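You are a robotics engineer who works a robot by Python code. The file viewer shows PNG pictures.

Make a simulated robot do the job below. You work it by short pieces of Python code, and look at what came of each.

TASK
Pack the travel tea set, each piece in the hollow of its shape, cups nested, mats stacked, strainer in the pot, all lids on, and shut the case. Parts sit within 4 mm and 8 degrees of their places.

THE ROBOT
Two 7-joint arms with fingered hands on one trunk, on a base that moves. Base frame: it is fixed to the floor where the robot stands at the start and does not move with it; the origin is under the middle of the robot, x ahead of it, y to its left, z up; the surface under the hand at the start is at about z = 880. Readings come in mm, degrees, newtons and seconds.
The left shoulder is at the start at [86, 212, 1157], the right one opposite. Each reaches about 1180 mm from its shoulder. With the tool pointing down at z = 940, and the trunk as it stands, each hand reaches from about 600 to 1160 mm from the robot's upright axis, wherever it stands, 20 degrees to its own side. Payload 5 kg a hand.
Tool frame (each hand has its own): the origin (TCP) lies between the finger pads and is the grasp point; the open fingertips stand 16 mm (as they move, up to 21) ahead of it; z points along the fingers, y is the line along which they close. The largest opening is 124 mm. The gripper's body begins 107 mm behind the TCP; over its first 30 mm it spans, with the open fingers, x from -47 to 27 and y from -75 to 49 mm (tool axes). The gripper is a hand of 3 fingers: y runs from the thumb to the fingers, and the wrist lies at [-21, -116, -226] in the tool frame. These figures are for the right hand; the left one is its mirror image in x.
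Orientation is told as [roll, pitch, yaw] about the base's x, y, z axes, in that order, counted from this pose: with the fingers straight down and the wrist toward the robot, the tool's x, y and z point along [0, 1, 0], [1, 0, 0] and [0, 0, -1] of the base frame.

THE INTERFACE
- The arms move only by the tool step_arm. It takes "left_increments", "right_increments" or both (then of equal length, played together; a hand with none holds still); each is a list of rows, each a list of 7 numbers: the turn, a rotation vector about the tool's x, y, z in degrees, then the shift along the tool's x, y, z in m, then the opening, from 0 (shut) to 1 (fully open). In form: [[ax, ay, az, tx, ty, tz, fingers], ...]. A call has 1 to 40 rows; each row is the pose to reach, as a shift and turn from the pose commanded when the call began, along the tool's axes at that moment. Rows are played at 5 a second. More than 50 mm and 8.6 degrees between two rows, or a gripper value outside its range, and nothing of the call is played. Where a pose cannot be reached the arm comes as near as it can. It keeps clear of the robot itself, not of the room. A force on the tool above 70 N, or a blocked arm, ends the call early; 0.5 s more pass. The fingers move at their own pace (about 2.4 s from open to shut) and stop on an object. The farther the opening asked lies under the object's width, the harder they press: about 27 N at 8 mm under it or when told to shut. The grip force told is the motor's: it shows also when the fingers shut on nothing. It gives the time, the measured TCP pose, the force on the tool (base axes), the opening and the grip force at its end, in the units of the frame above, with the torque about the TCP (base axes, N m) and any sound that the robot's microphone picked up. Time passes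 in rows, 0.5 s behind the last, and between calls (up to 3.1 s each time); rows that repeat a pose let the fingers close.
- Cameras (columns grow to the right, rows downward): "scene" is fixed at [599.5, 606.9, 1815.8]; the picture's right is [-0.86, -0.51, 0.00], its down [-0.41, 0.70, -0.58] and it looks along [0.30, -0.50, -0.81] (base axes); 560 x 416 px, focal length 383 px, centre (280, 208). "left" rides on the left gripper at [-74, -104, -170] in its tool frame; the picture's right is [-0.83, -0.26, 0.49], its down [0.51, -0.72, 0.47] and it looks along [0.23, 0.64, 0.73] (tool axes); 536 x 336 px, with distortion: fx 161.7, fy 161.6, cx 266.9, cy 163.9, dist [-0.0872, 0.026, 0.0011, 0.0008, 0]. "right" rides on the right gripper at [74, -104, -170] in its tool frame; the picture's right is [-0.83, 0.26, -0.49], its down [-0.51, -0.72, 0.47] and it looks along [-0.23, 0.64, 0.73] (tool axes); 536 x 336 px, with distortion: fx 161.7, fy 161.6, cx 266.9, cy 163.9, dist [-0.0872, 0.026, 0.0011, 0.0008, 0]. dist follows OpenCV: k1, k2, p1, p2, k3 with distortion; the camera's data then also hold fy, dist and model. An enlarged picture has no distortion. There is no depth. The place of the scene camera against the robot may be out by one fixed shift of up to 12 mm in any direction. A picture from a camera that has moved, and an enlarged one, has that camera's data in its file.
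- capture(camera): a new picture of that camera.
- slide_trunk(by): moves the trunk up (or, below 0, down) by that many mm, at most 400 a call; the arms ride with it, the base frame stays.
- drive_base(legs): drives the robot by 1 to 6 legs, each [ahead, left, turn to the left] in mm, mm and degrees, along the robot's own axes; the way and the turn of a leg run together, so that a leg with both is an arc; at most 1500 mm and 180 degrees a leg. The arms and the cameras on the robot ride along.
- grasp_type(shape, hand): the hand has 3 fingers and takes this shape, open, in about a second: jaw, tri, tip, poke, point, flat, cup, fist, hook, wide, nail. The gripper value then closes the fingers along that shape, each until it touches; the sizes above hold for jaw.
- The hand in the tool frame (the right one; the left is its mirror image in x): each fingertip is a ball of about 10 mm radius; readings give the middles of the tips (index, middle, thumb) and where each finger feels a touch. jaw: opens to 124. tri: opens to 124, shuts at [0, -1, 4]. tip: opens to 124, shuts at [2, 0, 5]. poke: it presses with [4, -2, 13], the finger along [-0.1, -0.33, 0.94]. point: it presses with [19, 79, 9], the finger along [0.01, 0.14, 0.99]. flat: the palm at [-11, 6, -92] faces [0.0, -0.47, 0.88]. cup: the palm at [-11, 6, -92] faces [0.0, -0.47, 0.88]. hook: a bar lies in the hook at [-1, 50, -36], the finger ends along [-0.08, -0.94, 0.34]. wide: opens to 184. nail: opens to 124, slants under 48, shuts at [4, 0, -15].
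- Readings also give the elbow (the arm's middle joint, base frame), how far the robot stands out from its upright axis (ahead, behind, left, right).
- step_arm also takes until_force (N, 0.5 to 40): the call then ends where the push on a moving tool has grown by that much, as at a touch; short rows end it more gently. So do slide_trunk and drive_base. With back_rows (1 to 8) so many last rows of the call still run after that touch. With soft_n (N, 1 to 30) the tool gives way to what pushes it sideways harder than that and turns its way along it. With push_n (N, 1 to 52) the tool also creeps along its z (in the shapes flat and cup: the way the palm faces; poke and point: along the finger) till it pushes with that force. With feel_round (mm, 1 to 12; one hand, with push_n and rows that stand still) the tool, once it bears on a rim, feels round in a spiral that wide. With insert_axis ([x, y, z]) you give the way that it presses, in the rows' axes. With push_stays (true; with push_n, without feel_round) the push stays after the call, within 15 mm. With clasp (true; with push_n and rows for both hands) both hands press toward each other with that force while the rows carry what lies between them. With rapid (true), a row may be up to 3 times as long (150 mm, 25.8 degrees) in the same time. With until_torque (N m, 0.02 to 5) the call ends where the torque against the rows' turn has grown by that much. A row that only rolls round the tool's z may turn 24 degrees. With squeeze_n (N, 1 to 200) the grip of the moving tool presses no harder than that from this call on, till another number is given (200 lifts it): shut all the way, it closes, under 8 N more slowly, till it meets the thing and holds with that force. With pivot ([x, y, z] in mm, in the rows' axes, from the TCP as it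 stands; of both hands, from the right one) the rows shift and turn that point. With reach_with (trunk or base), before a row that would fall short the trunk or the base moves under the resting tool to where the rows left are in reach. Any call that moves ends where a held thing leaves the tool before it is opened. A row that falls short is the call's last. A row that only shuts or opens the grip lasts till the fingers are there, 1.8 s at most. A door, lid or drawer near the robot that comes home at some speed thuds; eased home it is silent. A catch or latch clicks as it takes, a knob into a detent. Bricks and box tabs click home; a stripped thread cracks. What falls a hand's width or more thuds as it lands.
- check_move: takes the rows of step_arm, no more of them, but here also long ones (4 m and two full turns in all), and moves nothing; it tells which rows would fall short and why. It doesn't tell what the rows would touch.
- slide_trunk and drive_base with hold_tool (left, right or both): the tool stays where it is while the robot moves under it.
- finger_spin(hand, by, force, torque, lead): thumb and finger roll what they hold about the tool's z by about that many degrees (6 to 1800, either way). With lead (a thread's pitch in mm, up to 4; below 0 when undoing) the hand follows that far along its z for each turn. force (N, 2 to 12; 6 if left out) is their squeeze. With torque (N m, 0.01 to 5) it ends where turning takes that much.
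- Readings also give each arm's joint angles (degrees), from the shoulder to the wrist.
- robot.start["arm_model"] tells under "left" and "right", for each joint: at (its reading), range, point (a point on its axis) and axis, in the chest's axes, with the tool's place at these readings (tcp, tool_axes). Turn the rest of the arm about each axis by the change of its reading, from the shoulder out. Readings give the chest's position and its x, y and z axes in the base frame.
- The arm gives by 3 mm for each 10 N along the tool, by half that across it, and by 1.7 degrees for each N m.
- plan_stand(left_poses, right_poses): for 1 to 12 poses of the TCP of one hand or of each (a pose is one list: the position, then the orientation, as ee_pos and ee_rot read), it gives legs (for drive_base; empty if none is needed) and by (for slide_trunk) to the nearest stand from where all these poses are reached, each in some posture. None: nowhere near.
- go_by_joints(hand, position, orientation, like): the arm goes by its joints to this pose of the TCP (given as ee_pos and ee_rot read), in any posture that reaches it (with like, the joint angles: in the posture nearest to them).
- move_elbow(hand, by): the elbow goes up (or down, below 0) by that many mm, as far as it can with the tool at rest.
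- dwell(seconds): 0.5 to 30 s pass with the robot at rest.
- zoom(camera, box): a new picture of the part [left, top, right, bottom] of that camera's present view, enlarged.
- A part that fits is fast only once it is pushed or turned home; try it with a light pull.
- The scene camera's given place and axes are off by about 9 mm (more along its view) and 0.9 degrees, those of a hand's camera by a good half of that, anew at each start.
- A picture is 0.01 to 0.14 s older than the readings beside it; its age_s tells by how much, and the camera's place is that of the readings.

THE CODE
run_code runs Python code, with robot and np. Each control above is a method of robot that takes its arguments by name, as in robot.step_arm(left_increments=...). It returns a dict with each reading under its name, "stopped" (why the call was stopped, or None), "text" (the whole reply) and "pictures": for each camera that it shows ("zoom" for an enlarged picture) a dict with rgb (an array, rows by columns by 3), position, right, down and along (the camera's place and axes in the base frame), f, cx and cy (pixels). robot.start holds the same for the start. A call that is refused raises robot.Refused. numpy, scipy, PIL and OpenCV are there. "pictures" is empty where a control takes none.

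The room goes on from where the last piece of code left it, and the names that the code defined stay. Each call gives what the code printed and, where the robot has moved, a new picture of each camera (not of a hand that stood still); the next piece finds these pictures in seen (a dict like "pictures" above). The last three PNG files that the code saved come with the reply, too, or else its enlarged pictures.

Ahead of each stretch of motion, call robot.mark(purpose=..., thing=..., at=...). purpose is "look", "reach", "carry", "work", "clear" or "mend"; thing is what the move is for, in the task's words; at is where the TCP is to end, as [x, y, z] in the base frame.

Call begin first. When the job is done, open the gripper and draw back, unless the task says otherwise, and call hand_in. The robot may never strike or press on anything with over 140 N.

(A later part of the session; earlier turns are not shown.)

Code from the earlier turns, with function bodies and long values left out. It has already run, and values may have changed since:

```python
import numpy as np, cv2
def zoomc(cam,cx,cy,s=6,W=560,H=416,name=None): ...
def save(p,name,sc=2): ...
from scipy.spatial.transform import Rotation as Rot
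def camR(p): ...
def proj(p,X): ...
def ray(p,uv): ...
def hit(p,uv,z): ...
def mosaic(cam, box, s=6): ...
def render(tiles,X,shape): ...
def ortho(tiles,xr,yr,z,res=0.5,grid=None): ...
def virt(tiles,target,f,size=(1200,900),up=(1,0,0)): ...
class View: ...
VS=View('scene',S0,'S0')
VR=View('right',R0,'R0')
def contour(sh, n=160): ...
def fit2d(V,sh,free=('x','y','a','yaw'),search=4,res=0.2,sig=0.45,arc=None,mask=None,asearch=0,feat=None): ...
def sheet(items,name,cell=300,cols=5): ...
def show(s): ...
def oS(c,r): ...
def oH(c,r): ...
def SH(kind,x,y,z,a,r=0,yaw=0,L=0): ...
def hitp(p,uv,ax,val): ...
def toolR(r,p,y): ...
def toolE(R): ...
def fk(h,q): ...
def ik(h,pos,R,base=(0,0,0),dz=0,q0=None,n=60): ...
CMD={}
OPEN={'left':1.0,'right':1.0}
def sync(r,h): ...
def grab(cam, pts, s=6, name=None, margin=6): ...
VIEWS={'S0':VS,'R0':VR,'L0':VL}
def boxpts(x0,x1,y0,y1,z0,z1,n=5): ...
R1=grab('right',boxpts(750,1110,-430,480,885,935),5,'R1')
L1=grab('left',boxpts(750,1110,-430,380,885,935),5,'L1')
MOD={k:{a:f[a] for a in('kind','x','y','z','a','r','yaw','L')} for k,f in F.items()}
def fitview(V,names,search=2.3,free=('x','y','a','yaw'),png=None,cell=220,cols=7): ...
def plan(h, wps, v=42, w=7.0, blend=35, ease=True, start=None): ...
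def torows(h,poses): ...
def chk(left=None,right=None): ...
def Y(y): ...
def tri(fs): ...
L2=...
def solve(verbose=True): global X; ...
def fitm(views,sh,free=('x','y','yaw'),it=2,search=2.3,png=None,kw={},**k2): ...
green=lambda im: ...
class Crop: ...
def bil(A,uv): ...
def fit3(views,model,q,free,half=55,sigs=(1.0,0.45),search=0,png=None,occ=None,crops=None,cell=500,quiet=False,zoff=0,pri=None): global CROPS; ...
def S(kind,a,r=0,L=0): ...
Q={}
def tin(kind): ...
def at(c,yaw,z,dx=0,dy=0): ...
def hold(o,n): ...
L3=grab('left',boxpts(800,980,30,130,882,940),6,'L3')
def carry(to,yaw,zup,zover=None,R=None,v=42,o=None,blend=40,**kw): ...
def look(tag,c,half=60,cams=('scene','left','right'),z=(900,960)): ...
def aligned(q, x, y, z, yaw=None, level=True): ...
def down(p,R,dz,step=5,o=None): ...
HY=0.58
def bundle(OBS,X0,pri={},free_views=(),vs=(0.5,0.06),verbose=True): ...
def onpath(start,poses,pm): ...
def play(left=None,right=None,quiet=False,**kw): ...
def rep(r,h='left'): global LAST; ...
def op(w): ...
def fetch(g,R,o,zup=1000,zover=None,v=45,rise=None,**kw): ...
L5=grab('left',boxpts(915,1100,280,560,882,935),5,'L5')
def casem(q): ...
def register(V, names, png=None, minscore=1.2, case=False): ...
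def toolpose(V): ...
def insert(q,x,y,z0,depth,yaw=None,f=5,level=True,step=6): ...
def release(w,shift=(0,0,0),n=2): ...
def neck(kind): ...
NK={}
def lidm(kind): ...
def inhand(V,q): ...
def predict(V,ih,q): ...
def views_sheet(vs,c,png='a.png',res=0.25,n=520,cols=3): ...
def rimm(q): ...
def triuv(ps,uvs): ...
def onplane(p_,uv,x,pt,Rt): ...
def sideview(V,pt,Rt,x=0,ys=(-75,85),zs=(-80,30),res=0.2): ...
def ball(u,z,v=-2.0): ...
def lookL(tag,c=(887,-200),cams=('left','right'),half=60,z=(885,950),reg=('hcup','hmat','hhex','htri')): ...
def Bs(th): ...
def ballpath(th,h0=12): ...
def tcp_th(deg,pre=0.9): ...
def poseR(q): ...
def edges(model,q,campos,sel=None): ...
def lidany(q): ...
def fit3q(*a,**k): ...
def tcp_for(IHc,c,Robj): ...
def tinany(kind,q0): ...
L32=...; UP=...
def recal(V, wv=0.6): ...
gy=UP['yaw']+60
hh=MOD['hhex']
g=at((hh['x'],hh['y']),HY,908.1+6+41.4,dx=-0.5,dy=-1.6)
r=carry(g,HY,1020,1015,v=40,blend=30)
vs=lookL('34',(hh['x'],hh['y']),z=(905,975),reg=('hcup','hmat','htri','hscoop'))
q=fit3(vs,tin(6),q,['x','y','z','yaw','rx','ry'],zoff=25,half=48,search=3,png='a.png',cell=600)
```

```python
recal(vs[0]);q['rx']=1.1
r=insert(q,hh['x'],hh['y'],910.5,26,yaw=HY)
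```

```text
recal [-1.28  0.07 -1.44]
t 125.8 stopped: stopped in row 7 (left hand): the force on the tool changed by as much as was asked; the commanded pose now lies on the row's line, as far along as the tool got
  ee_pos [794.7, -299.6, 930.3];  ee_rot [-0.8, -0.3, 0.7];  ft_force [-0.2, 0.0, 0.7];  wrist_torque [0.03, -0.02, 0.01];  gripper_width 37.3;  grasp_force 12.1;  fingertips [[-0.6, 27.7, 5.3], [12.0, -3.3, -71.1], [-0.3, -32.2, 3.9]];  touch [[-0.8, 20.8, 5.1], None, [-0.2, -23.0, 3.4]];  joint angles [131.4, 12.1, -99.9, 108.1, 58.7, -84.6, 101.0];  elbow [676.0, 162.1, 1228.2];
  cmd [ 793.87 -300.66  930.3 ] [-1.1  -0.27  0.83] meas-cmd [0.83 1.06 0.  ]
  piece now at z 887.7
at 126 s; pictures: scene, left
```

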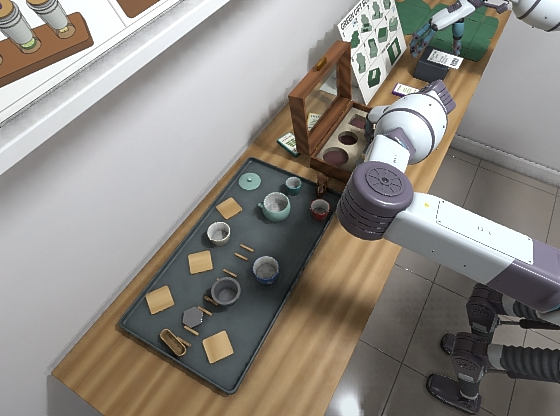

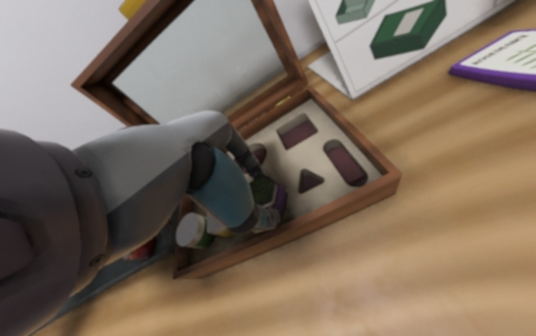

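```python
robot.mark(purpose='clear',thing='the hexagonal tin',at=[794,-301,1000])
r=release(47,(0,0.8,0))
m=MOD['hexlid'];gy=m['yaw'];g=at((m['x'],m['y']),gy,965,dx=-3.5,dy=-0.5)
robot.mark(purpose='reach',thing='the hexagonal lid',at=[g[0],g[1],882])
p=CMD['left'][0]
r=play(plan('left',[((p[0],p[1],1000),None,None),((g[0],g[1],985),Y(gy),None),(g,Y(gy))],v=42,blend=30))
r=robot.grasp_type(shape='nail',hand='left');OPEN['left']=1.0
p=g-[0,0,55]
r=play(plan('left',[(g-[0,0,30],None,op(52)),(p,None,op(52))],v=9)+[(p,Y(gy),op(52))])
L35=grab('left',boxpts(880,1100,280,500,886,920),6,'L35');register(L35,['matA','matB','strainer'])
pt,Rt=toolpose(L35);print(pt,toolE(Rt))
Q['hexlid']=fit3([VS,L5,L35],lidm(6),dict(x=m['x'],y=m['y'],z=m['z'],yaw=m['yaw'],a=23.45,r=5,h=10.8),['x','y','z','yaw','a'],half=45,zoff=-5,png='a.png',cell=500)
im=ortho(L5.T(),(900,1005),(400,500),892.6,0.15,10)
for t_ in r['left_fingertips'][::2]:
    b=pt+Rt@t_;cv2.circle(im,(int((500-b[1])/.15),int((1005-b[0])/.15)),int(9.3/.15),(255,0,255),1)
save(im,'b.png',1)
```

```text
t 127.5 stopped: None
  ee_pos [796.5, -300.0, 929.6];  ee_rot [-0.7, -0.3, 0.8];  ft_force [0.7, 0.9, 0.1];  wrist_torque [-0.03, -0.01, 0.01];  gripper_width 46.8;  grasp_force 0.0;  fingertips [[-0.2, 33.8, 5.1], [12.1, -5.4, -59.3], [0.2, -34.8, 4.8]];  touch None;  joint angles [131.4, 12.2, -99.9, 108.0, 58.6, -84.5, 100.9];  elbow [680.3, 159.2, 1229.7];
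  cmd [ 794.67 -300.65  930.3 ] [-1.1  -0.27  0.83] meas-cmd [ 1.83  0.65 -0.7 ]
t 132.6 stopped: None
  ee_pos [953.1, 452.2, 966.1];  ee_rot [0.1, -0.1, 28.0];  ft_force [0.0, 0.6, -0.2];  wrist_torque [0.0, -0.02, -0.04];  gripper_width 47.0;  grasp_force 0.1;  fingertips [[-0.2, 33.8, 5.1], [14.0, -3.2, -56.7], [0.2, -34.8, 4.8]];  touch None;  joint angles [133.7, 68.6, -101.5, 87.9, 65.0, -65.0, 53.6];  elbow [409.7, 522.9, 1191.1];
  cmd [951.05 451.83 965.  ] [ 0.    0.   28.03] meas-cmd [2.05 0.37 1.1 ]
t 135.7 stopped: None
  ee_pos [952.7, 452.5, 911.6];  ee_rot [0.1, -0.2, 28.0];  ft_force [-0.2, -0.7, 0.0];  wrist_torque [-0.02, 0.02, 0.01];  gripper_width 53.1;  grasp_force 0.0;  fingertips [[-1.7, 35.7, -10.2], [12.9, -4.1, -55.6], [-1.8, -38.0, -11.8]];  touch None;  joint angles [129.5, 68.5, -102.9, 88.1, 62.3, -60.5, 56.8];  elbow [411.8, 524.5, 1179.8];
  cmd [951.05 451.83 910.  ] [ 0.    0.   28.03] meas-cmd [1.65 0.67 1.6 ]
L35 reg [-0.21  0.57  0.32  0.    0.06  0.02] {'matA': 0.08, 'matB': 0.05, 'strainer': 0.09}
[952.09 451.76 912.1 ] [ 0.36 -0.19 28.03]
  fit {'x': 952.22, 'y': 448.59, 'z': 898.54, 'yaw': 28.07, 'a': 23.41, 'r': 5, 'h': 10.8} scores [1.92 2.02 1.33]
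at 136 s; pictures: scene, left, a.png, b.png
```

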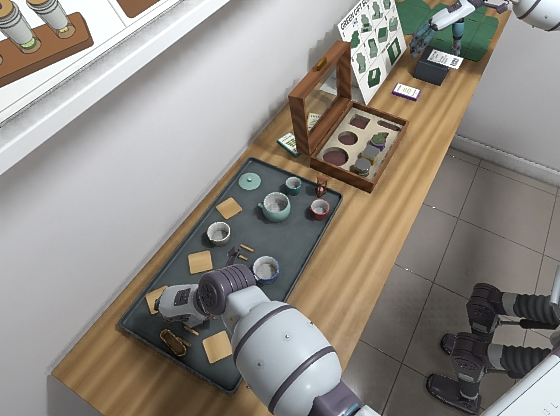

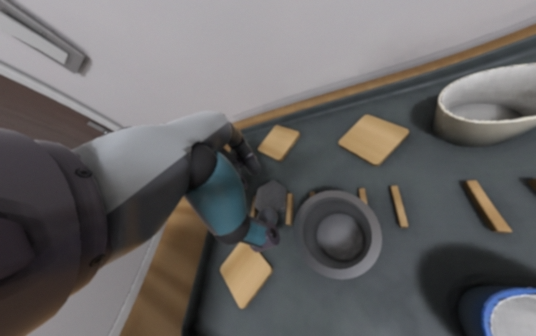

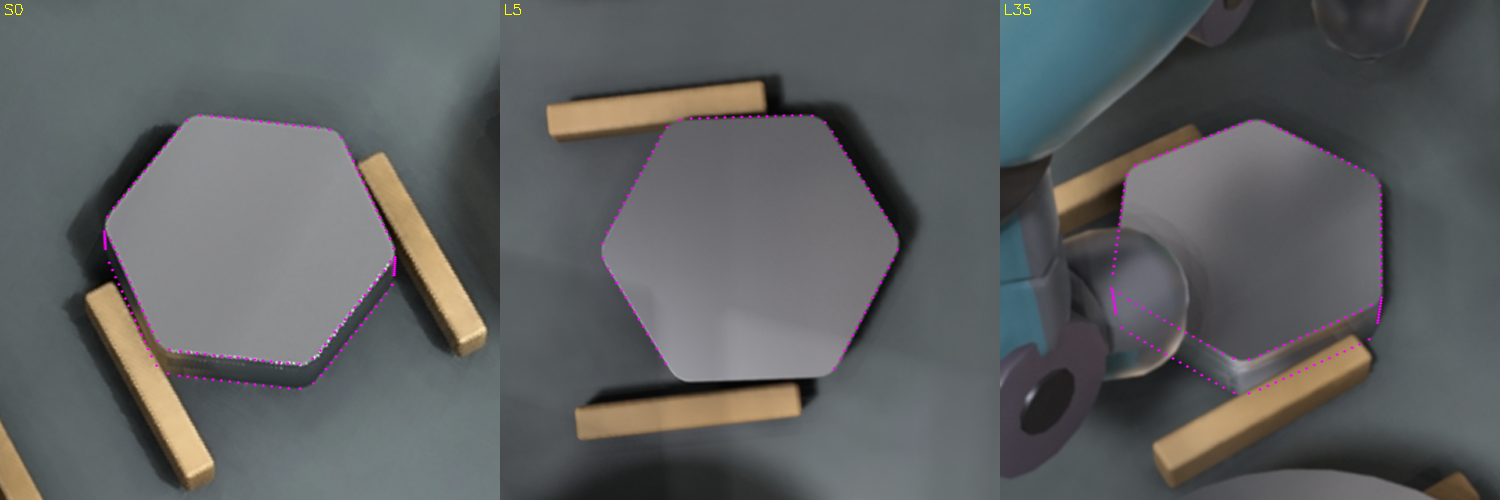

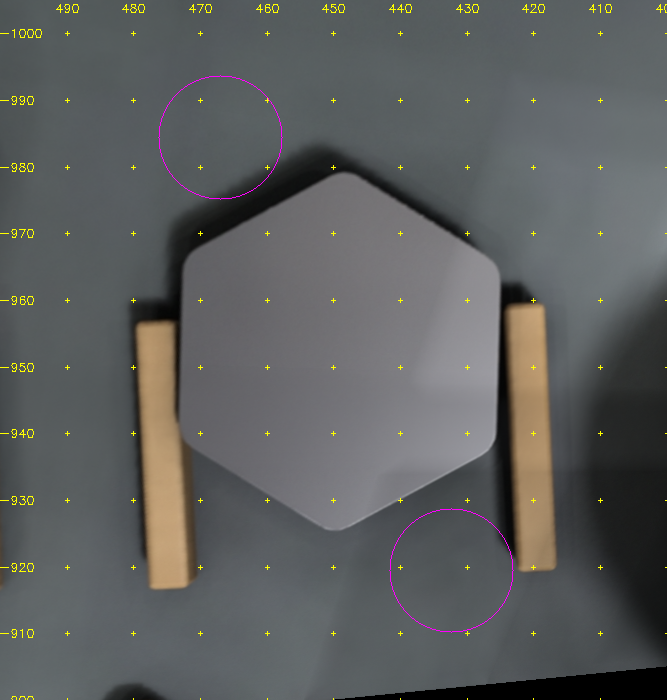

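```python
recal(L35)
R=Y(gy);g=at((952.2,448.6),gy,888.5,dx=-6.3,dy=-1.0)
r=play(plan('left',[(g+[0,0,12],R),(g,R)],v=7,blend=3)+[(g,R,op(47))]+down(g,R,11,1.8,o=op(47)),until_force=3)
r=play(hold(0.0,2),squeeze_n=5,push_n=3)
L36=grab('left',boxpts(880,1100,280,500,886,920),6,'L36');register(L36,['matA','matB','strainer'])
pt,Rt=toolpose(L36);print(pt,toolE(Rt))
qg=fit3([L36],lidm(6),Q['hexlid'],['x','y','yaw'],half=50,zoff=-5,png='a.png',cell=700)
IH=inhand(L36,qg);print(IH[0])
for t_ in r['left_touch'] or []:
    if t_: print('touch',pt+Rt@t_)
```

```text
recal [0.9  0.16 1.33]
t 139.3 stopped: stopped in row 13 (left hand): the force on the tool changed by as much as was asked; the commanded pose now lies on the row's line, as far along as the tool got
  ee_pos [952.4, 455.7, 881.6];  ee_rot [0.1, -0.3, 28.0];  ft_force [0.4, 0.8, 1.5];  wrist_torque [0.01, -0.04, -0.01];  gripper_width 47.9;  grasp_force 0.0;  fingertips [[-3.1, 34.3, -14.8], [13.1, -3.4, -56.2], [-3.8, -36.1, -15.5]];  touch [[-7.1, 28.9, -4.5], None, None];  joint angles [129.3, 68.5, -105.6, 87.9, 61.3, -57.7, 58.4];  elbow [414.3, 527.4, 1177.7];
  cmd [950.12 454.63 881.6 ] [ 0.    0.   28.03] meas-cmd [2.28 1.07 0.  ]
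t 141.2 stopped: None
  ee_pos [951.4, 454.9, 880.4];  ee_rot [0.1, -0.3, 28.0];  ft_force [1.0, 1.8, 2.2];  wrist_torque [0.0, -0.04, 0.01];  gripper_width 42.6;  grasp_force 4.8;  fingertips [[-3.8, 30.6, -15.6], [12.5, -3.4, -67.4], [-3.0, -30.9, -17.0]];  touch [[-5.2, 24.3, -11.9], None, [-3.0, -23.2, -17.0]];  joint angles [129.1, 68.5, -105.5, 87.9, 61.3, -57.7, 58.5];  elbow [414.3, 527.1, 1175.4];
  cmd [951.4 454.9 880.4] [ 0.1 -0.3 28. ] meas-cmd [0. 0. 0.]
L36 reg [-0.36  1.12 -1.14  0.    0.05  0.  ] {'matA': 0.05, 'matB': 0.07, 'strainer': 0.08}
[950.43 454.85 881.53] [ 0.36 -0.27 28.06]
  fit {'x': 954.42, 'y': 449.44, 'z': 898.54, 'yaw': 27.31, 'a': 23.41, 'r': 5, 'h': 10.8} scores [1.16]
[ -6.54   1.05 -17.05]
touch [974.31 461.6  893.51]
touch [931.35 441.16 898.4 ]
at 141 s; pictures: scene, left, a.png
```

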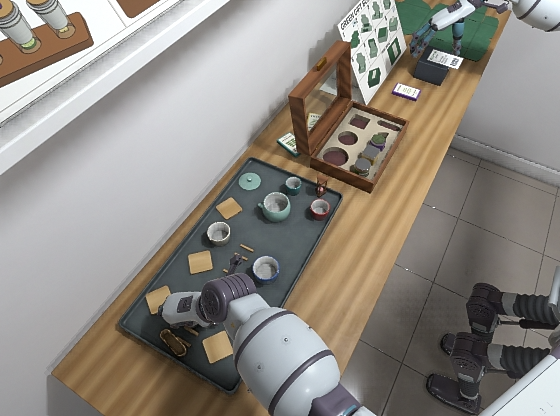

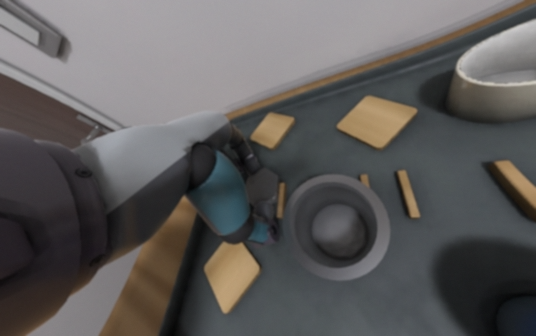

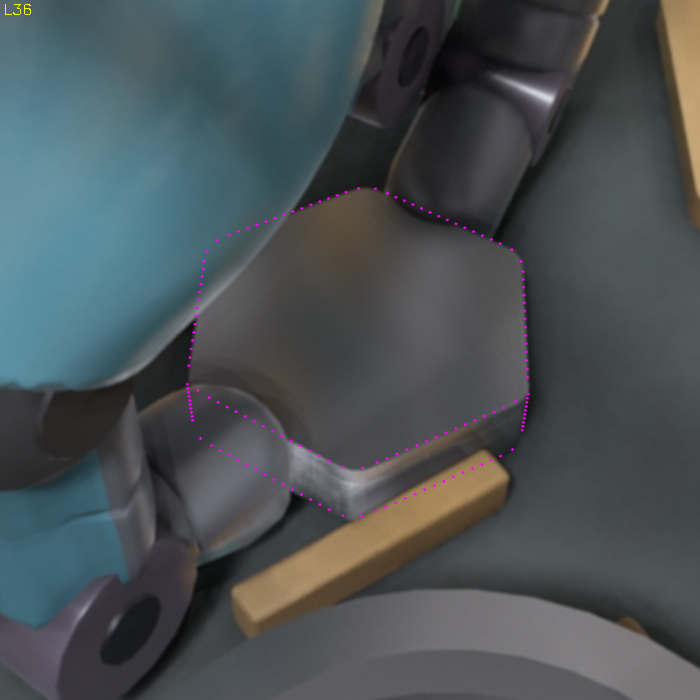

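```python
def pivoted(p,R,pv,rv):
    R2=R@Rot.from_rotvec(np.radians(rv)).as_matrix();return p+R@np.array(pv,float)-R2@np.array(pv,float),R2
p,R=CMD['left']
rows=[pivoted(p,R,(-4,26,-6),(-a,0,0))+(0.0,) for a in(0.7,1.4,2.1,2.8)]
print((rows[-1][0]+rows[-1][1]@[0,-31,-17])-(p+R@[0,-31,-17]))
r=play(rows,until_force=8)
L37=grab('left',boxpts(880,1100,280,500,886,920),6,'L37');register(L37,['matA','matB','strainer'])
pt,Rt=toolpose(L37);print(pt,toolE(Rt))
qg=fit3([L37],lidm(6),qg,['x','y','yaw'],half=50,zoff=-5,png='a.png',cell=700)
IH=inhand(L37,qg);print(IH[0])
for t_ in (r['left_touch'] or [])+r['left_fingertips'][::2]:
    if t_: print('touch/tip',pt+Rt@t_)
```

```text
[-0.4  -0.21 -2.8 ]
t 142.3 stopped: None
  ee_pos [951.8, 453.9, 880.1];  ee_rot [-0.1, -2.7, 27.9];  ft_force [-0.2, 0.6, 4.3];  wrist_torque [0.0, 0.1, -0.02];  gripper_width 42.6;  grasp_force 5.0;  fingertips [[-3.0, 31.0, -15.2], [12.9, -2.7, -68.5], [-1.4, -31.3, -17.0]];  touch [[-3.8, 24.3, -14.6], None, [-2.0, -26.0, -13.0]];  joint angles [128.8, 69.3, -105.5, 89.6, 57.9, -56.5, 61.0];  elbow [408.5, 527.7, 1170.3];
  cmd [951.69 455.06 879.14] [ 0.1 -3.1 28. ] meas-cmd [ 0.11 -1.16  0.96]
L37 reg [ 0.05  0.76 -1.61 -0.    0.01 -0.04] {'matA': 0.02, 'matB': 0.07, 'strainer': 0.07}
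[950.75 454.27 881.53] [ 0.33 -2.61 27.9 ]
  fit {'x': 954.55, 'y': 449.13, 'z': 898.54, 'yaw': 26.04, 'a': 23.41, 'r': 5, 'h': 10.8} scores [1.06]
[ -6.22   1.73 -16.99]
touch/tip [973.44 461.88 897.19]
touch/tip [928.25 440.   893.32]
touch/tip [978.95 465.71 898.1 ]
touch/tip [923.14 437.95 897.08]
at 142 s; pictures: scene, a.png
```

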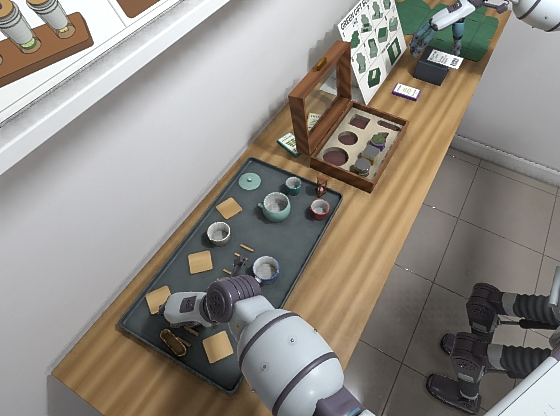

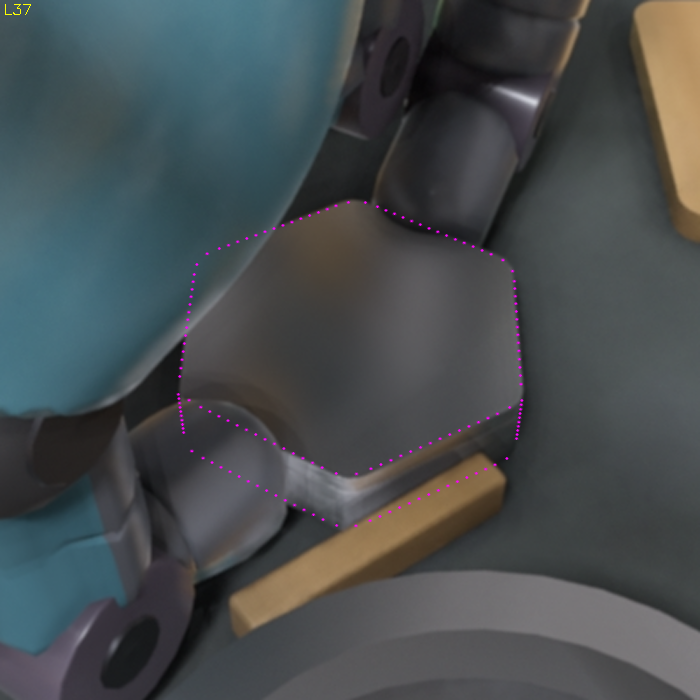

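```python
robot.mark(purpose='carry',thing='the hexagonal lid',at=[793,-302,927])
p,R=CMD['left'];p=p+[0,0,1]
r=play([(p+[0,0,z],R,0.0) for z in(4,11,19,26)])
L38=grab('left',boxpts(880,1100,280,500,886,940),6,'L38');register(L38,['matA','matB','strainer'])
q=fit3([L38],lidm(6),predict(L38,IH,qg),['x','y','z','yaw','rx','ry'],half=50,zoff=-5,png='a.png',cell=700)
print(inhand(L38,q)[0])
```

```text
t 143.5 stopped: None
  ee_pos [951.7, 454.7, 905.0];  ee_rot [0.0, -2.8, 28.0];  ft_force [0.2, 0.5, 0.6];  wrist_torque [0.0, 0.04, -0.03];  gripper_width 42.1;  grasp_force 5.0;  fingertips [[-3.0, 31.0, -15.2], [12.9, -2.7, -68.5], [-2.4, -31.0, -17.0]];  touch [[-3.0, 24.3, -15.2], None, [-2.8, -22.4, -17.1]];  joint angles [131.1, 69.5, -105.5, 90.0, 59.1, -58.3, 59.7];  elbow [406.3, 526.9, 1182.4];
  cmd [951.69 455.06 906.14] [ 0.1 -3.1 28. ] meas-cmd [ 0.01 -0.36 -1.14]
L38 reg [ 0.23 -0.41  0.24  0.02  0.08  0.02] {'matA': 0.06, 'matB': 0.04, 'strainer': 0.08}
  predicted [954.81 449.54 922.86] [ 0.05 -0.28 26.15]
  fit {'x': 954.53, 'y': 448.74, 'z': 922.94, 'yaw': 27.69, 'a': 23.41, 'r': 5, 'h': 10.8, 'rx': 2.11, 'ry': 0.65} scores [1.04]
[ -6.8    1.11 -17.1 ]
at 144 s; pictures: scene, left, a.png
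```

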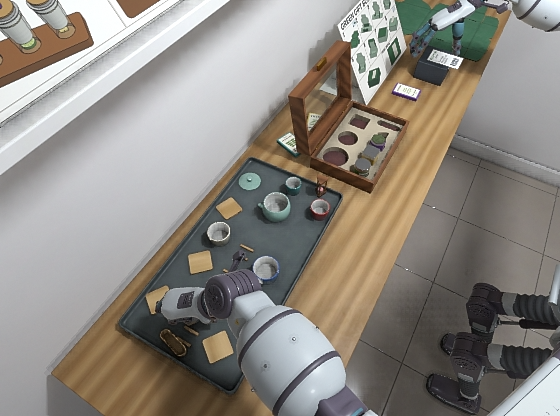

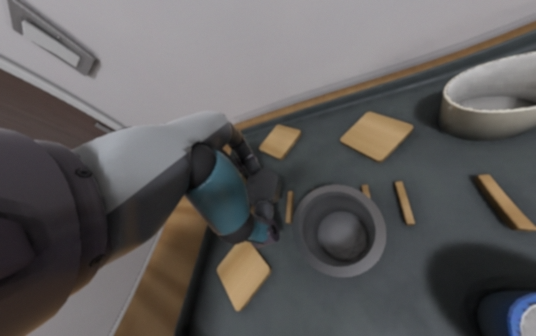

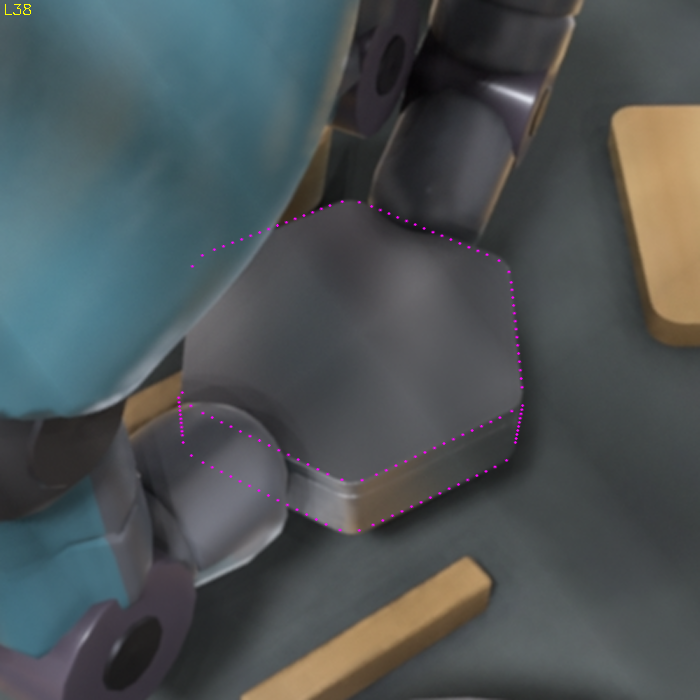

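```python
S39=grab('scene',boxpts(760,830,-335,-145,905,950),6,'S39');R39=grab('right',boxpts(750,940,-430,-140,905,945),5,'R39');register(R39,['hpot','hcup','hmat','htri'])
NK['h']=fit3([S39,R39],neck(6),dict(x=792.7,y=-301.9,z=941,yaw=.6,at=19.35,an=20.7,rn=3.5,a=22.5,r=4,hn=8.1),['x','y','z','yaw'],half=38,zoff=-8,png='b.png',cell=500,sigs=(0.45,))
n=NK['h'];IH=inhand(L38,dict(q,rx=1.0,ry=0.2,yaw=27))
pe,Re=tcp_for(IH,(n['x'],n['y'],957.5),poseR(dict(yaw=n['yaw'])));print(pe,toolE(Re))
r=carry(pe,0,990,985,R=Re,v=42,blend=30)
vs=lookL('40',(n['x'],n['y']),z=(905,975),reg=('hcup','hmat','htri','hscoop'))
q=fit3(vs,lidm(6),predict(vs[0],IH,q),['x','y','z','rx','ry','yaw'],zoff=-8,half=45,search=1.5,png='a.png',cell=700)
```

```text
R39 reg [ 0.26  1.63  0.34 -0.07  0.04 -0.03] {'hpot': 0.01, 'hcup': 0.03, 'hmat': 0.06, 'htri': 0.06}
  fit {'x': 793.53, 'y': -301.13, 'z': 941.08, 'yaw': 0.59, 'at': 19.35, 'an': 20.7, 'rn': 3.5, 'a': 22.5, 'r': 4, 'hn': 8.1} scores [1.83 1.78]
[ 793.01 -294.57  940.29] [-0.74 -2.58  1.65]
t 148.6 stopped: None
  ee_pos [793.0, -294.1, 939.6];  ee_rot [-0.9, -2.5, 1.8];  ft_force [-0.6, 0.2, -0.8];  wrist_torque [0.02, 0.03, -0.03];  gripper_width 41.6;  grasp_force 4.8;  fingertips [[-3.0, 31.0, -15.2], [12.9, -2.7, -68.5], [-2.7, -32.5, -16.6]];  touch [[-3.3, 23.3, -16.2], None, [-3.5, -23.3, -16.5]];  joint angles [131.5, 12.8, -98.9, 110.0, 56.7, -86.9, 102.4];  elbow [676.9, 165.4, 1228.9];
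  cmd [ 793.01 -294.57  940.29] [-0.74 -2.58  1.65] meas-cmd [-0.01  0.47 -0.69]
L40 reg [-0.23  0.11  0.63 -0.02  0.    0.  ] {'hcup': 0.01, 'hmat': 0.08, 'htri': 0.06, 'hscoop': 0.1}
R40 reg [ 0.28  1.06  0.69 -0.1   0.03 -0.05] {'hcup': 0.02, 'hmat': 0.03, 'htri': 0.17, 'hscoop': 0.17}
  predicted [ 792.12 -300.66  957.34] [0.07 0.05 0.76]
  fit {'x': 792.21, 'y': -300.97, 'z': 956.21, 'yaw': 2.3, 'a': 23.41, 'r': 5, 'h': 10.8, 'rx': -0.29, 'ry': -2.28} scores [1.36 1.26]
at 149 s; pictures: scene, left, b.png, a.png
```

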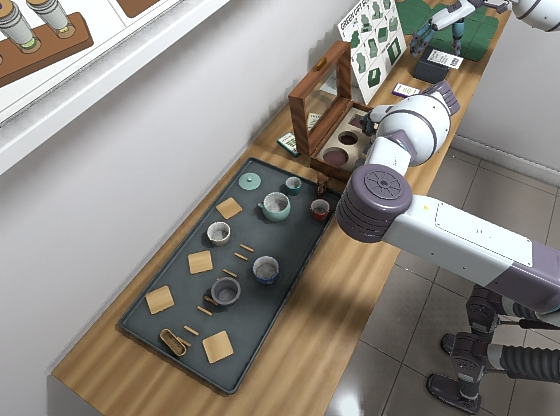

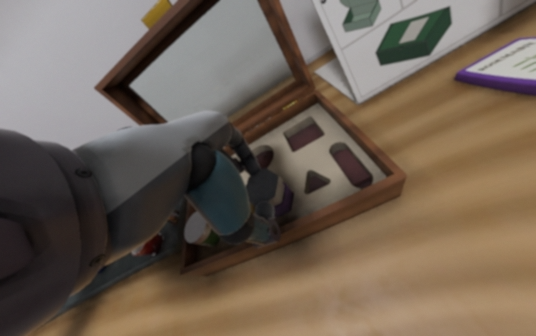

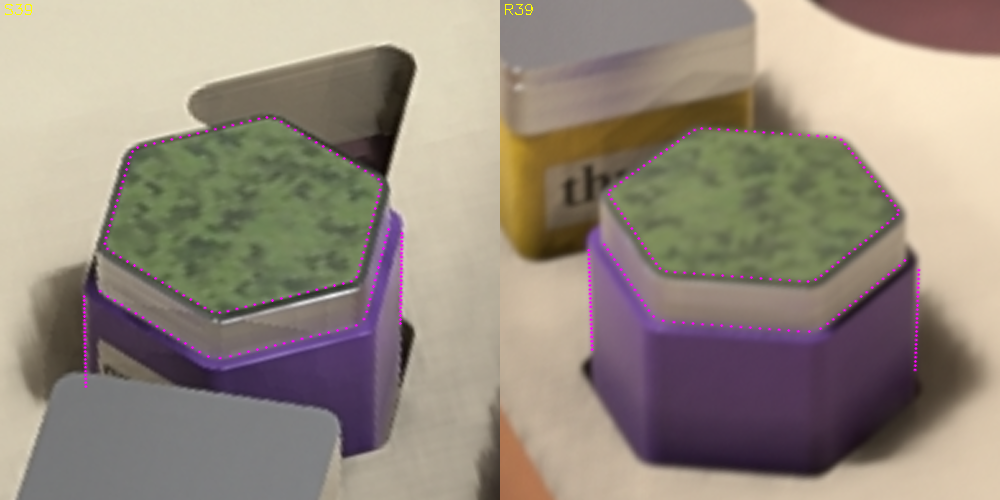

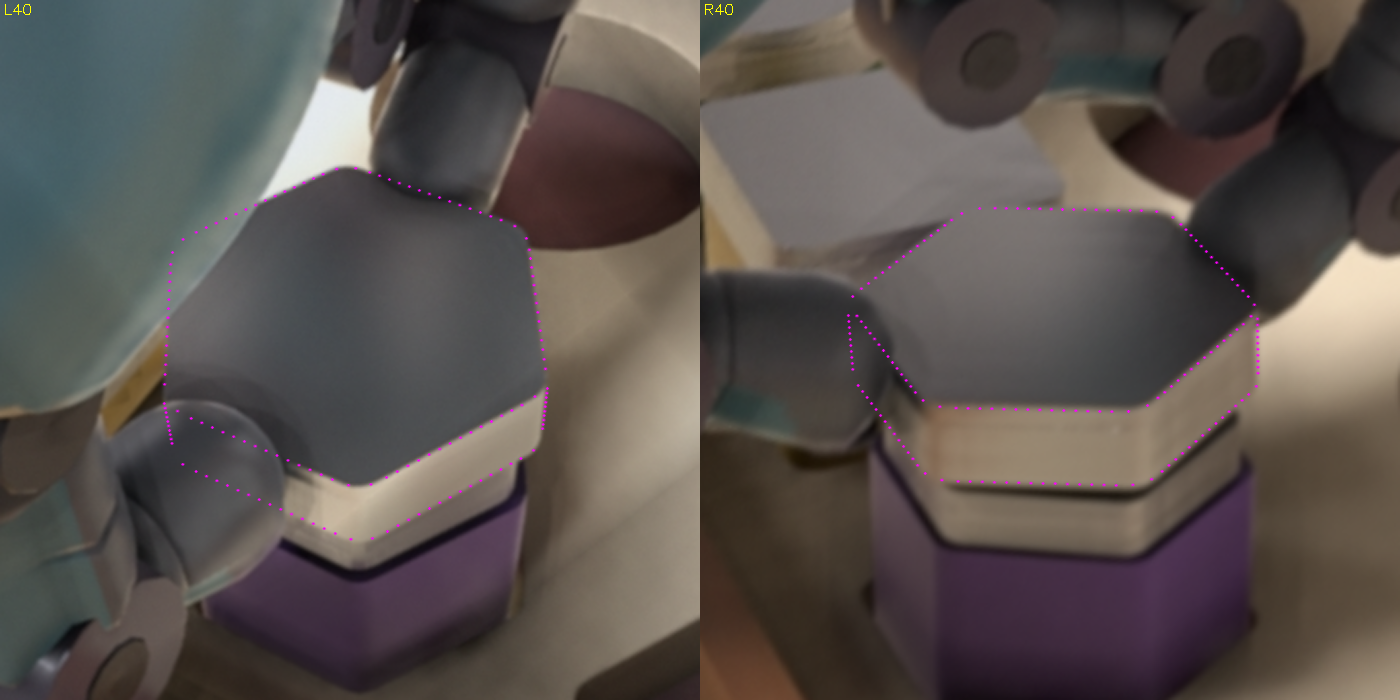

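```python
r=insert(q,n['x'],n['y'],954,10.5,yaw=n['yaw'],f=3,step=3.5)
vs=lookL('41',(n['x'],n['y']),z=(905,965),reg=('hcup','hmat','htri','hscoop'))
q=fit3(vs,lidm(6),dict(q,x=n['x'],y=n['y'],z=945.5,rx=0,ry=0,yaw=n['yaw']),['x','y','z','rx','ry','yaw'],zoff=-8,half=45,search=1.5,png='a.png',cell=700)
```

```text
t 149.9 stopped: None
  ee_pos [793.5, -293.8, 927.8];  ee_rot [-0.5, 0.1, 0.1];  ft_force [0.1, 0.2, 1.4];  wrist_torque [-0.05, 0.02, 0.02];  gripper_width 41.9;  grasp_force 5.0;  fingertips [[-4.2, 31.0, -15.0], [12.9, -2.7, -68.5], [-2.7, -32.5, -16.6]];  touch [[-3.7, 22.8, -15.7], None, [-3.5, -22.8, -15.2]];  joint angles [130.3, 13.1, -98.6, 108.7, 58.1, -85.3, 99.3];  elbow [679.1, 167.6, 1217.5];
  cmd [ 793.89 -294.65  927.59] [-0.39 -0.32 -0.06] meas-cmd [-0.39  0.85  0.21]
  piece now at z 943.5
L41 reg [ 0.03 -0.02 -0.75 -0.02  0.   -0.04] {'hmat': 0.04, 'htri': 0.1, 'hscoop': 0.17}
R41 reg [ 0.55  1.3   0.67 -0.07  0.02 -0.07] {'hcup': 0.07, 'hmat': 0.09, 'htri': 0.14, 'hscoop': 0.18}
  fit {'x': 793.53, 'y': -301.58, 'z': 945.58, 'yaw': 0.56, 'a': 23.41, 'r': 5, 'h': 10.8, 'rx': 0.19, 'ry': 0.1} scores [1.4  1.33]
at 150 s; pictures: scene, left, a.png
```

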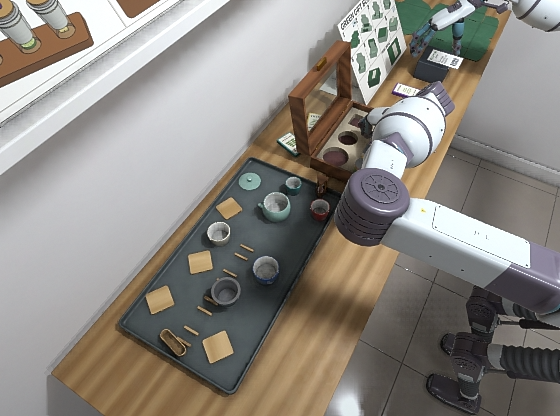

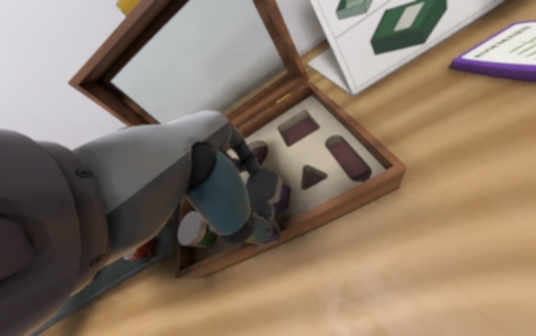

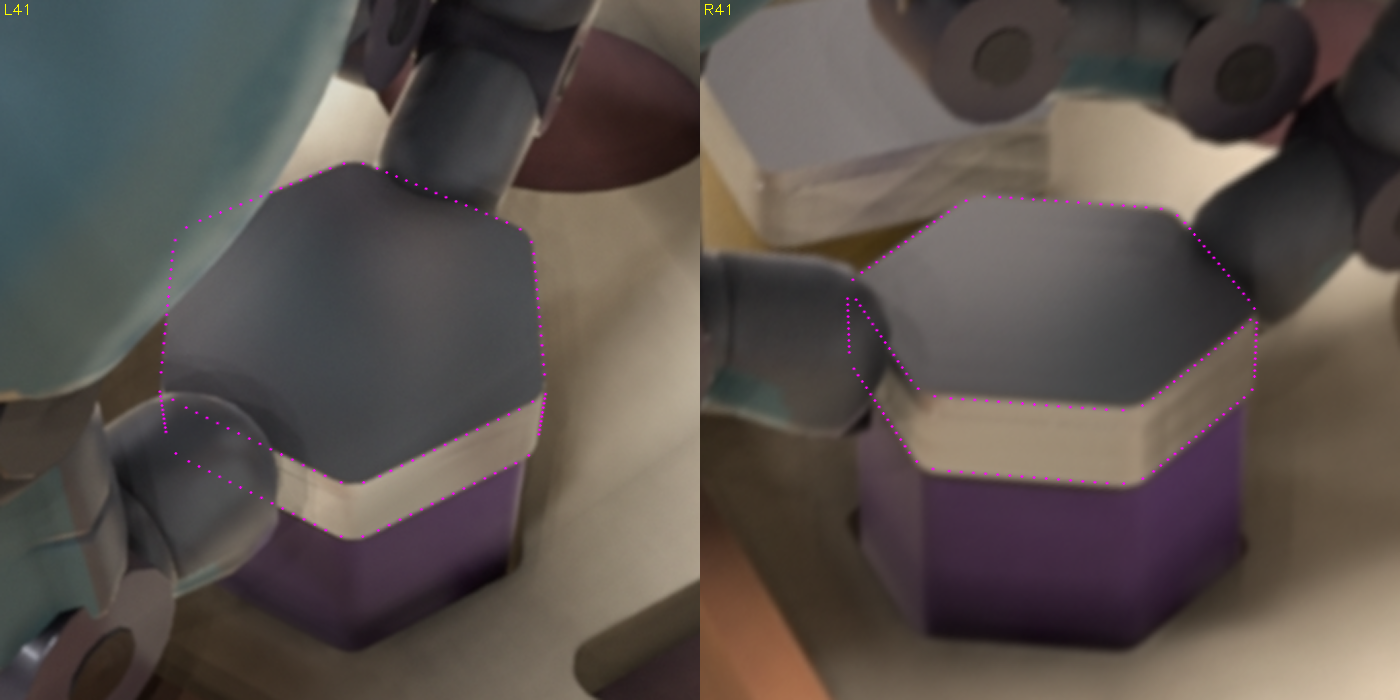

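```python
p,R=CMD['left'];r=play([(p+[0,0,2],R,op(51))]*2)
top=np.array([793.5,-301.5,945.5]);tt=top+[0.5,3,0]
robot.mark(purpose='work',thing='the hexagonal lid',at=(tt-[0,0,6]).tolist())
r=play([(p+[0,0,12],R,op(51)),(tt+[0,3,4],Y(0),op(51)),(tt+[0,0,4],Y(0),op(30)),(tt+[0,0,3],Y(0),0.0),(tt+[0,0,2],Y(0),0.0),(tt+[0,0,1],Y(0),0.0),(tt+[0,0,0],Y(0),0.0)],squeeze_n=12)
r=play(down(*CMD['left'],24,2.5),until_force=19)
```

```text
t 150.8 stopped: None
  ee_pos [792.6, -294.5, 927.6];  ee_rot [-0.5, 0.2, 0.0];  ft_force [-0.4, 0.0, -0.6];  wrist_torque [0.04, -0.01, 0.0];  gripper_width 45.3;  grasp_force 0.0;  fingertips [[-3.2, 33.1, -15.5], [12.9, -2.7, -68.5], [-3.6, -34.2, -16.1]];  touch None;  joint angles [130.4, 13.1, -98.5, 108.7, 58.3, -85.4, 99.3];  elbow [677.5, 167.4, 1219.0];
  cmd [ 793.89 -294.65  929.59] [-0.39 -0.32 -0.06] meas-cmd [-1.29  0.15 -1.99]
t 152.7 stopped: None
  ee_pos [791.8, -299.3, 946.9];  ee_rot [0.0, 0.4, 0.0];  ft_force [-0.1, -0.2, -0.2];  wrist_torque [0.0, 0.0, -0.01];  gripper_width 19.8;  grasp_force 0.0;  fingertips [[-5.6, 17.4, -14.1], [11.8, -3.7, -57.0], [-2.9, -22.9, -16.2]];  touch None;  joint angles [131.9, 12.6, -97.6, 108.0, 60.4, -86.1, 98.3];  elbow [676.2, 162.0, 1227.9];
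  cmd [ 794.  -298.5  945.5] [0. 0. 0.] meas-cmd [-2.2 -0.8  1.4]
t 155.0 stopped: stopped in row 9 (left hand): the force on the tool changed by as much as was asked; the commanded pose now lies on the row's line, as far along as the tool got
  ee_pos [795.3, -297.4, 938.6];  ee_rot [-0.3, 0.0, 0.1];  ft_force [0.9, -0.4, 5.4];  wrist_torque [-0.04, 0.0, 0.02];  gripper_width 0.1;  grasp_force 11.6;  fingertips [[-6.0, 3.8, -16.0], [13.4, -3.3, -71.0], [-2.1, -9.9, -17.2]];  touch None;  joint angles [130.9, 12.7, -97.7, 108.1, 59.0, -86.2, 98.8];  elbow [674.6, 164.0, 1221.1];
  cmd [ 794.  -298.5  938.6] [0. 0. 0.] meas-cmd [1.3 1.1 0. ]
  | heard: snap
at 155 s; pictures: scene, left
```

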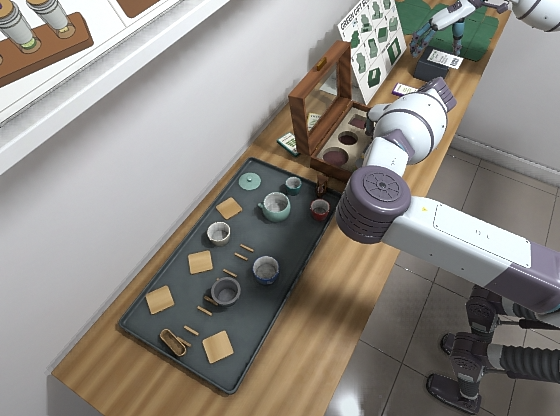

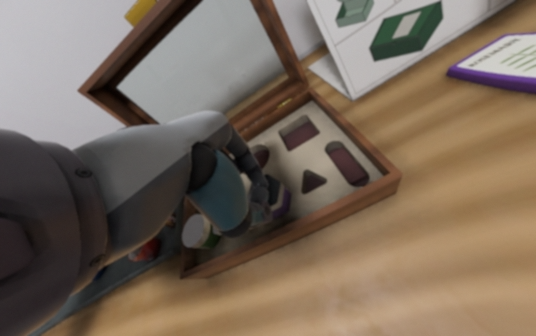

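```python
def timerm(q):
    s=S(3,q['a'],q['r'])
    return [('top',s,q['h']),('front',s,q['h']-q['t']),('front',s,0),('front',s,q['t']),('sil',s,[(q['a'],q['h']-q['t']),(q['a'],q['h'])],6),('sil',s,[(q['a'],0),(q['a'],q['t'])],6)]
Q['timer']=fit3([VS,L2,R1,VR,L3],timerm,dict(x=866.5,y=-54,z=886.6,yaw=162,a=12,r=5,h=65,t=6),['x','y','z','yaw','a','h','t'],half=50,zoff=32,search=1.5,png='a.png',cell=450) if False else fit3([VS,L2,R1,VR,L1],timerm,dict(x=866.5,y=-54,z=886.6,yaw=162,a=12,r=5,h=65,t=6),['x','y','z','yaw','a','h','t'],half=50,zoff=32,search=1.5,png='a.png',cell=450)
q=Q['timer'];gy=q['yaw']-180;g=at((q['x'],q['y']),gy,q['z']+q['h']-q['t']/2+4.2,dx=3.3,dy=0)
robot.mark(purpose='reach',thing='the sand timer',at=g.tolist())
p=CMD['left'][0]
r=play(plan('left',[((p[0],p[1],985),None,op(15)),((g[0],g[1],995),Y(gy),op(70))],v=38,blend=25),squeeze_n=10)
r=robot.grasp_type(shape='jaw',hand='left');OPEN['left']=1.0
pre=g+[0,0,22]
r=play(plan('left',[(pre+[0,0,8],None,op(44)),(pre,None,op(44))],v=4)+[(pre,Y(gy),op(44))]*2)
```

```text
fit {'x': 867.24, 'y': -53.49, 'z': 887.02, 'yaw': 162.34, 'a': 12.0, 'r': 5, 'h': 67.29, 't': 7.3} scores [1.49 1.58 1.47 1.5  1.32]
t 157.7 stopped: None
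  ee_pos [867.5, -58.0, 991.6];  ee_rot [-0.1, 0.4, -17.5];  ft_force [-0.3, 0.3, -0.4];  wrist_torque [0.01, -0.03, 0.05];  gripper_width 61.2;  grasp_force 0.1;  fingertips [[0.1, 42.0, -2.0], [12.6, -4.5, -57.2], [-0.6, -42.5, -2.7]];  touch None;  joint angles [133.9, 43.6, -96.3, 113.1, 67.7, -66.5, 58.3];  elbow [569.0, 395.9, 1227.3];
  cmd [866.23 -56.63 995.  ] [  0.     0.   -17.66] meas-cmd [ 1.27 -1.37 -3.4 ]
t 160.9 stopped: None
  ee_pos [865.2, -57.6, 974.0];  ee_rot [-0.1, 0.4, -17.5];  ft_force [-0.5, -0.2, 0.1];  wrist_torque [-0.01, 0.01, 0.02];  gripper_width 45.6;  grasp_force 0.1;  fingertips [[-8.7, 30.7, 5.3], [15.1, 31.3, 4.7], [-0.4, -33.0, 2.5]];  touch None;  joint angles [132.4, 43.8, -96.7, 113.4, 65.8, -65.9, 59.0];  elbow [575.0, 398.2, 1219.5];
  cmd [866.23 -56.63 976.86] [  0.     0.   -17.66] meas-cmd [-1.03 -0.97 -2.86]
at 161 s; pictures: scene, left, a.png
```

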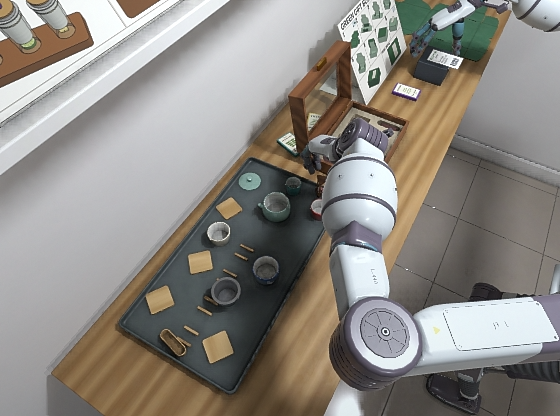

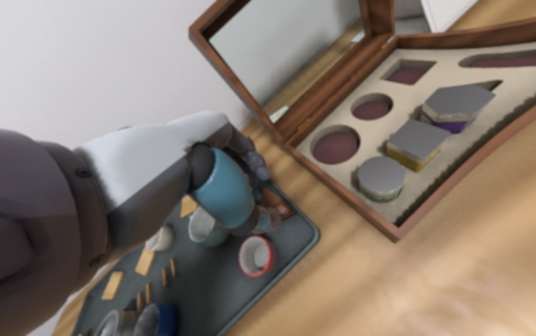

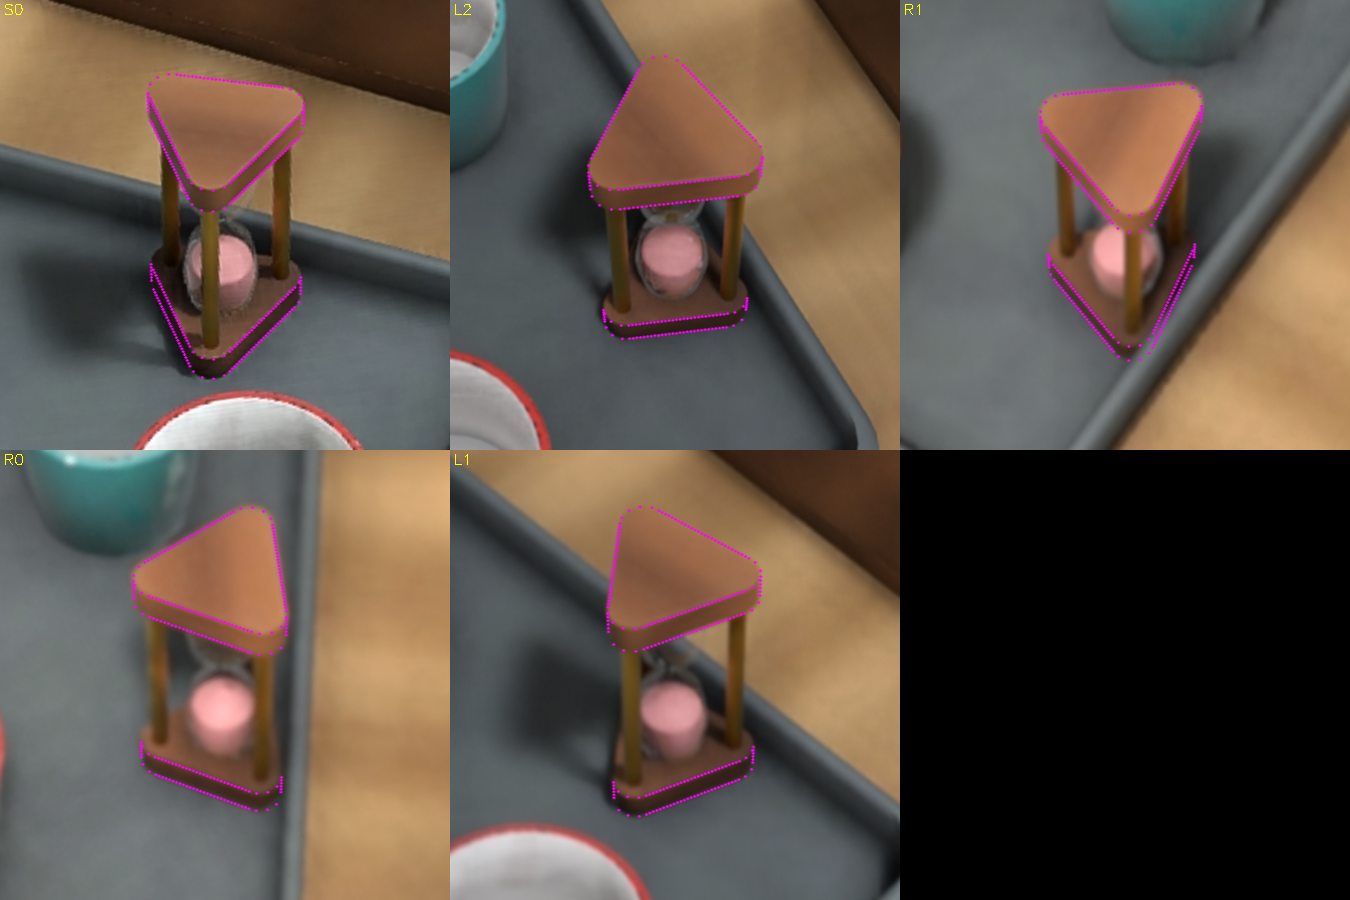

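```python
L42=grab('left',np.vstack([boxpts(790,930,-400,-150,908,908),boxpts(800,900,-80,50,886,960)]),6,'L42');register(L42,['hpot','hcup','hmat'])
q=fit3([L42],timerm,Q['timer'],['x','y'],half=55,zoff=45,png='a.png',cell=600)
print(toolpose(L42)[0])
def recal(V,wv=0.6,k=0.9):
    pt,Rt=toolpose(V);p,R=CMD['left'];est=wv*(pt-[-0.5,0,0.8])+(1-wv)*np.array(V.rd['left_ee_pos']);CMD['left']=(p+k*(est-p),R);print('  recal',CMD['left'][0]-p)
recal(L42)
q=Q['timer'];R=toolR(0,-1.8,gy);g=np.array([q['x'],q['y'],950.0])-R@[3.1,0,4.0]
r=play(plan('left',[(g,R)],v=8))
r=play(hold(0.0,3),squeeze_n=8)
L43=grab('left',np.vstack([boxpts(790,930,-400,-150,908,908),boxpts(800,900,-80,50,886,960)]),6,'L43');register(L43,['hpot','hcup','hmat'])
qg=fit3([L43],timerm,Q['timer'],['x','y','yaw','rx','ry'],half=55,zoff=45,png='b.png',cell=600)
pt,Rt=toolpose(L43)
for t_ in (r['left_touch'] or []):
    if t_: print('touch',pt+Rt@t_)
```

```text
L42 reg [-0.24 -0.37 -0.3   0.02  0.01 -0.  ] {'hpot': 0.03, 'hcup': 0.02, 'hmat': 0.01}
  fit {'x': 867.33, 'y': -53.41, 'z': 887.02, 'yaw': 162.34, 'a': 12.0, 'r': 5, 'h': 67.29, 't': 7.3} scores [1.26]
[865.36 -56.38 974.94]
  recal [-0.57 -0.21 -2.49]
t 162.4 stopped: None
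  ee_pos [865.5, -55.5, 954.0];  ee_rot [0.1, -1.6, -17.7];  ft_force [0.0, -0.8, -0.4];  wrist_torque [0.03, -0.05, 0.0];  gripper_width 45.2;  grasp_force 0.0;  fingertips [[-8.7, 31.9, 5.3], [15.7, 32.0, 5.3], [-0.4, -33.0, 2.5]];  touch None;  joint angles [130.3, 44.5, -97.1, 114.8, 61.2, -64.3, 60.9];  elbow [571.9, 403.8, 1203.8];
  cmd [866.17 -56.41 954.  ] [  0.    -1.8  -17.66] meas-cmd [-0.67  0.91  0.  ]
t 164.4 stopped: None
  ee_pos [865.5, -55.6, 953.9];  ee_rot [0.0, -1.4, -17.7];  ft_force [-0.8, 0.1, -0.5];  wrist_torque [0.0, -0.01, -0.02];  gripper_width 19.0;  grasp_force 5.6;  fingertips [[-9.2, 14.5, 5.2], [15.9, 20.7, 5.6], [1.1, -21.2, 3.6]];  touch [[-1.9, 10.0, 4.6], [8.3, 16.9, 4.7], [0.5, -12.5, 3.9]];  joint angles [130.3, 44.5, -97.1, 114.8, 61.3, -64.3, 60.9];  elbow [573.7, 403.5, 1203.1];
  cmd [866.17 -56.41 954.  ] [  0.    -1.8  -17.66] meas-cmd [-0.67  0.81 -0.1 ]
L43 reg [ 0.21  0.88  1.25 -0.06 -0.03  0.02] {'hpot': 0.03, 'hcup': 0.03, 'hmat': 0.03}
  fit {'x': 866.59, 'y': -54.14, 'z': 887.02, 'yaw': 166.29, 'a': 12.0, 'r': 5, 'h': 67.29, 't': 7.3, 'rx': -2.45, 'ry': -0.22} scores [1.06]
touch [874.45 -60.41 950.08]
touch [884.11 -52.79 950.23]
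touch [853.72 -51.31 950.18]
at 164 s; pictures: scene, left, a.png, b.png
```

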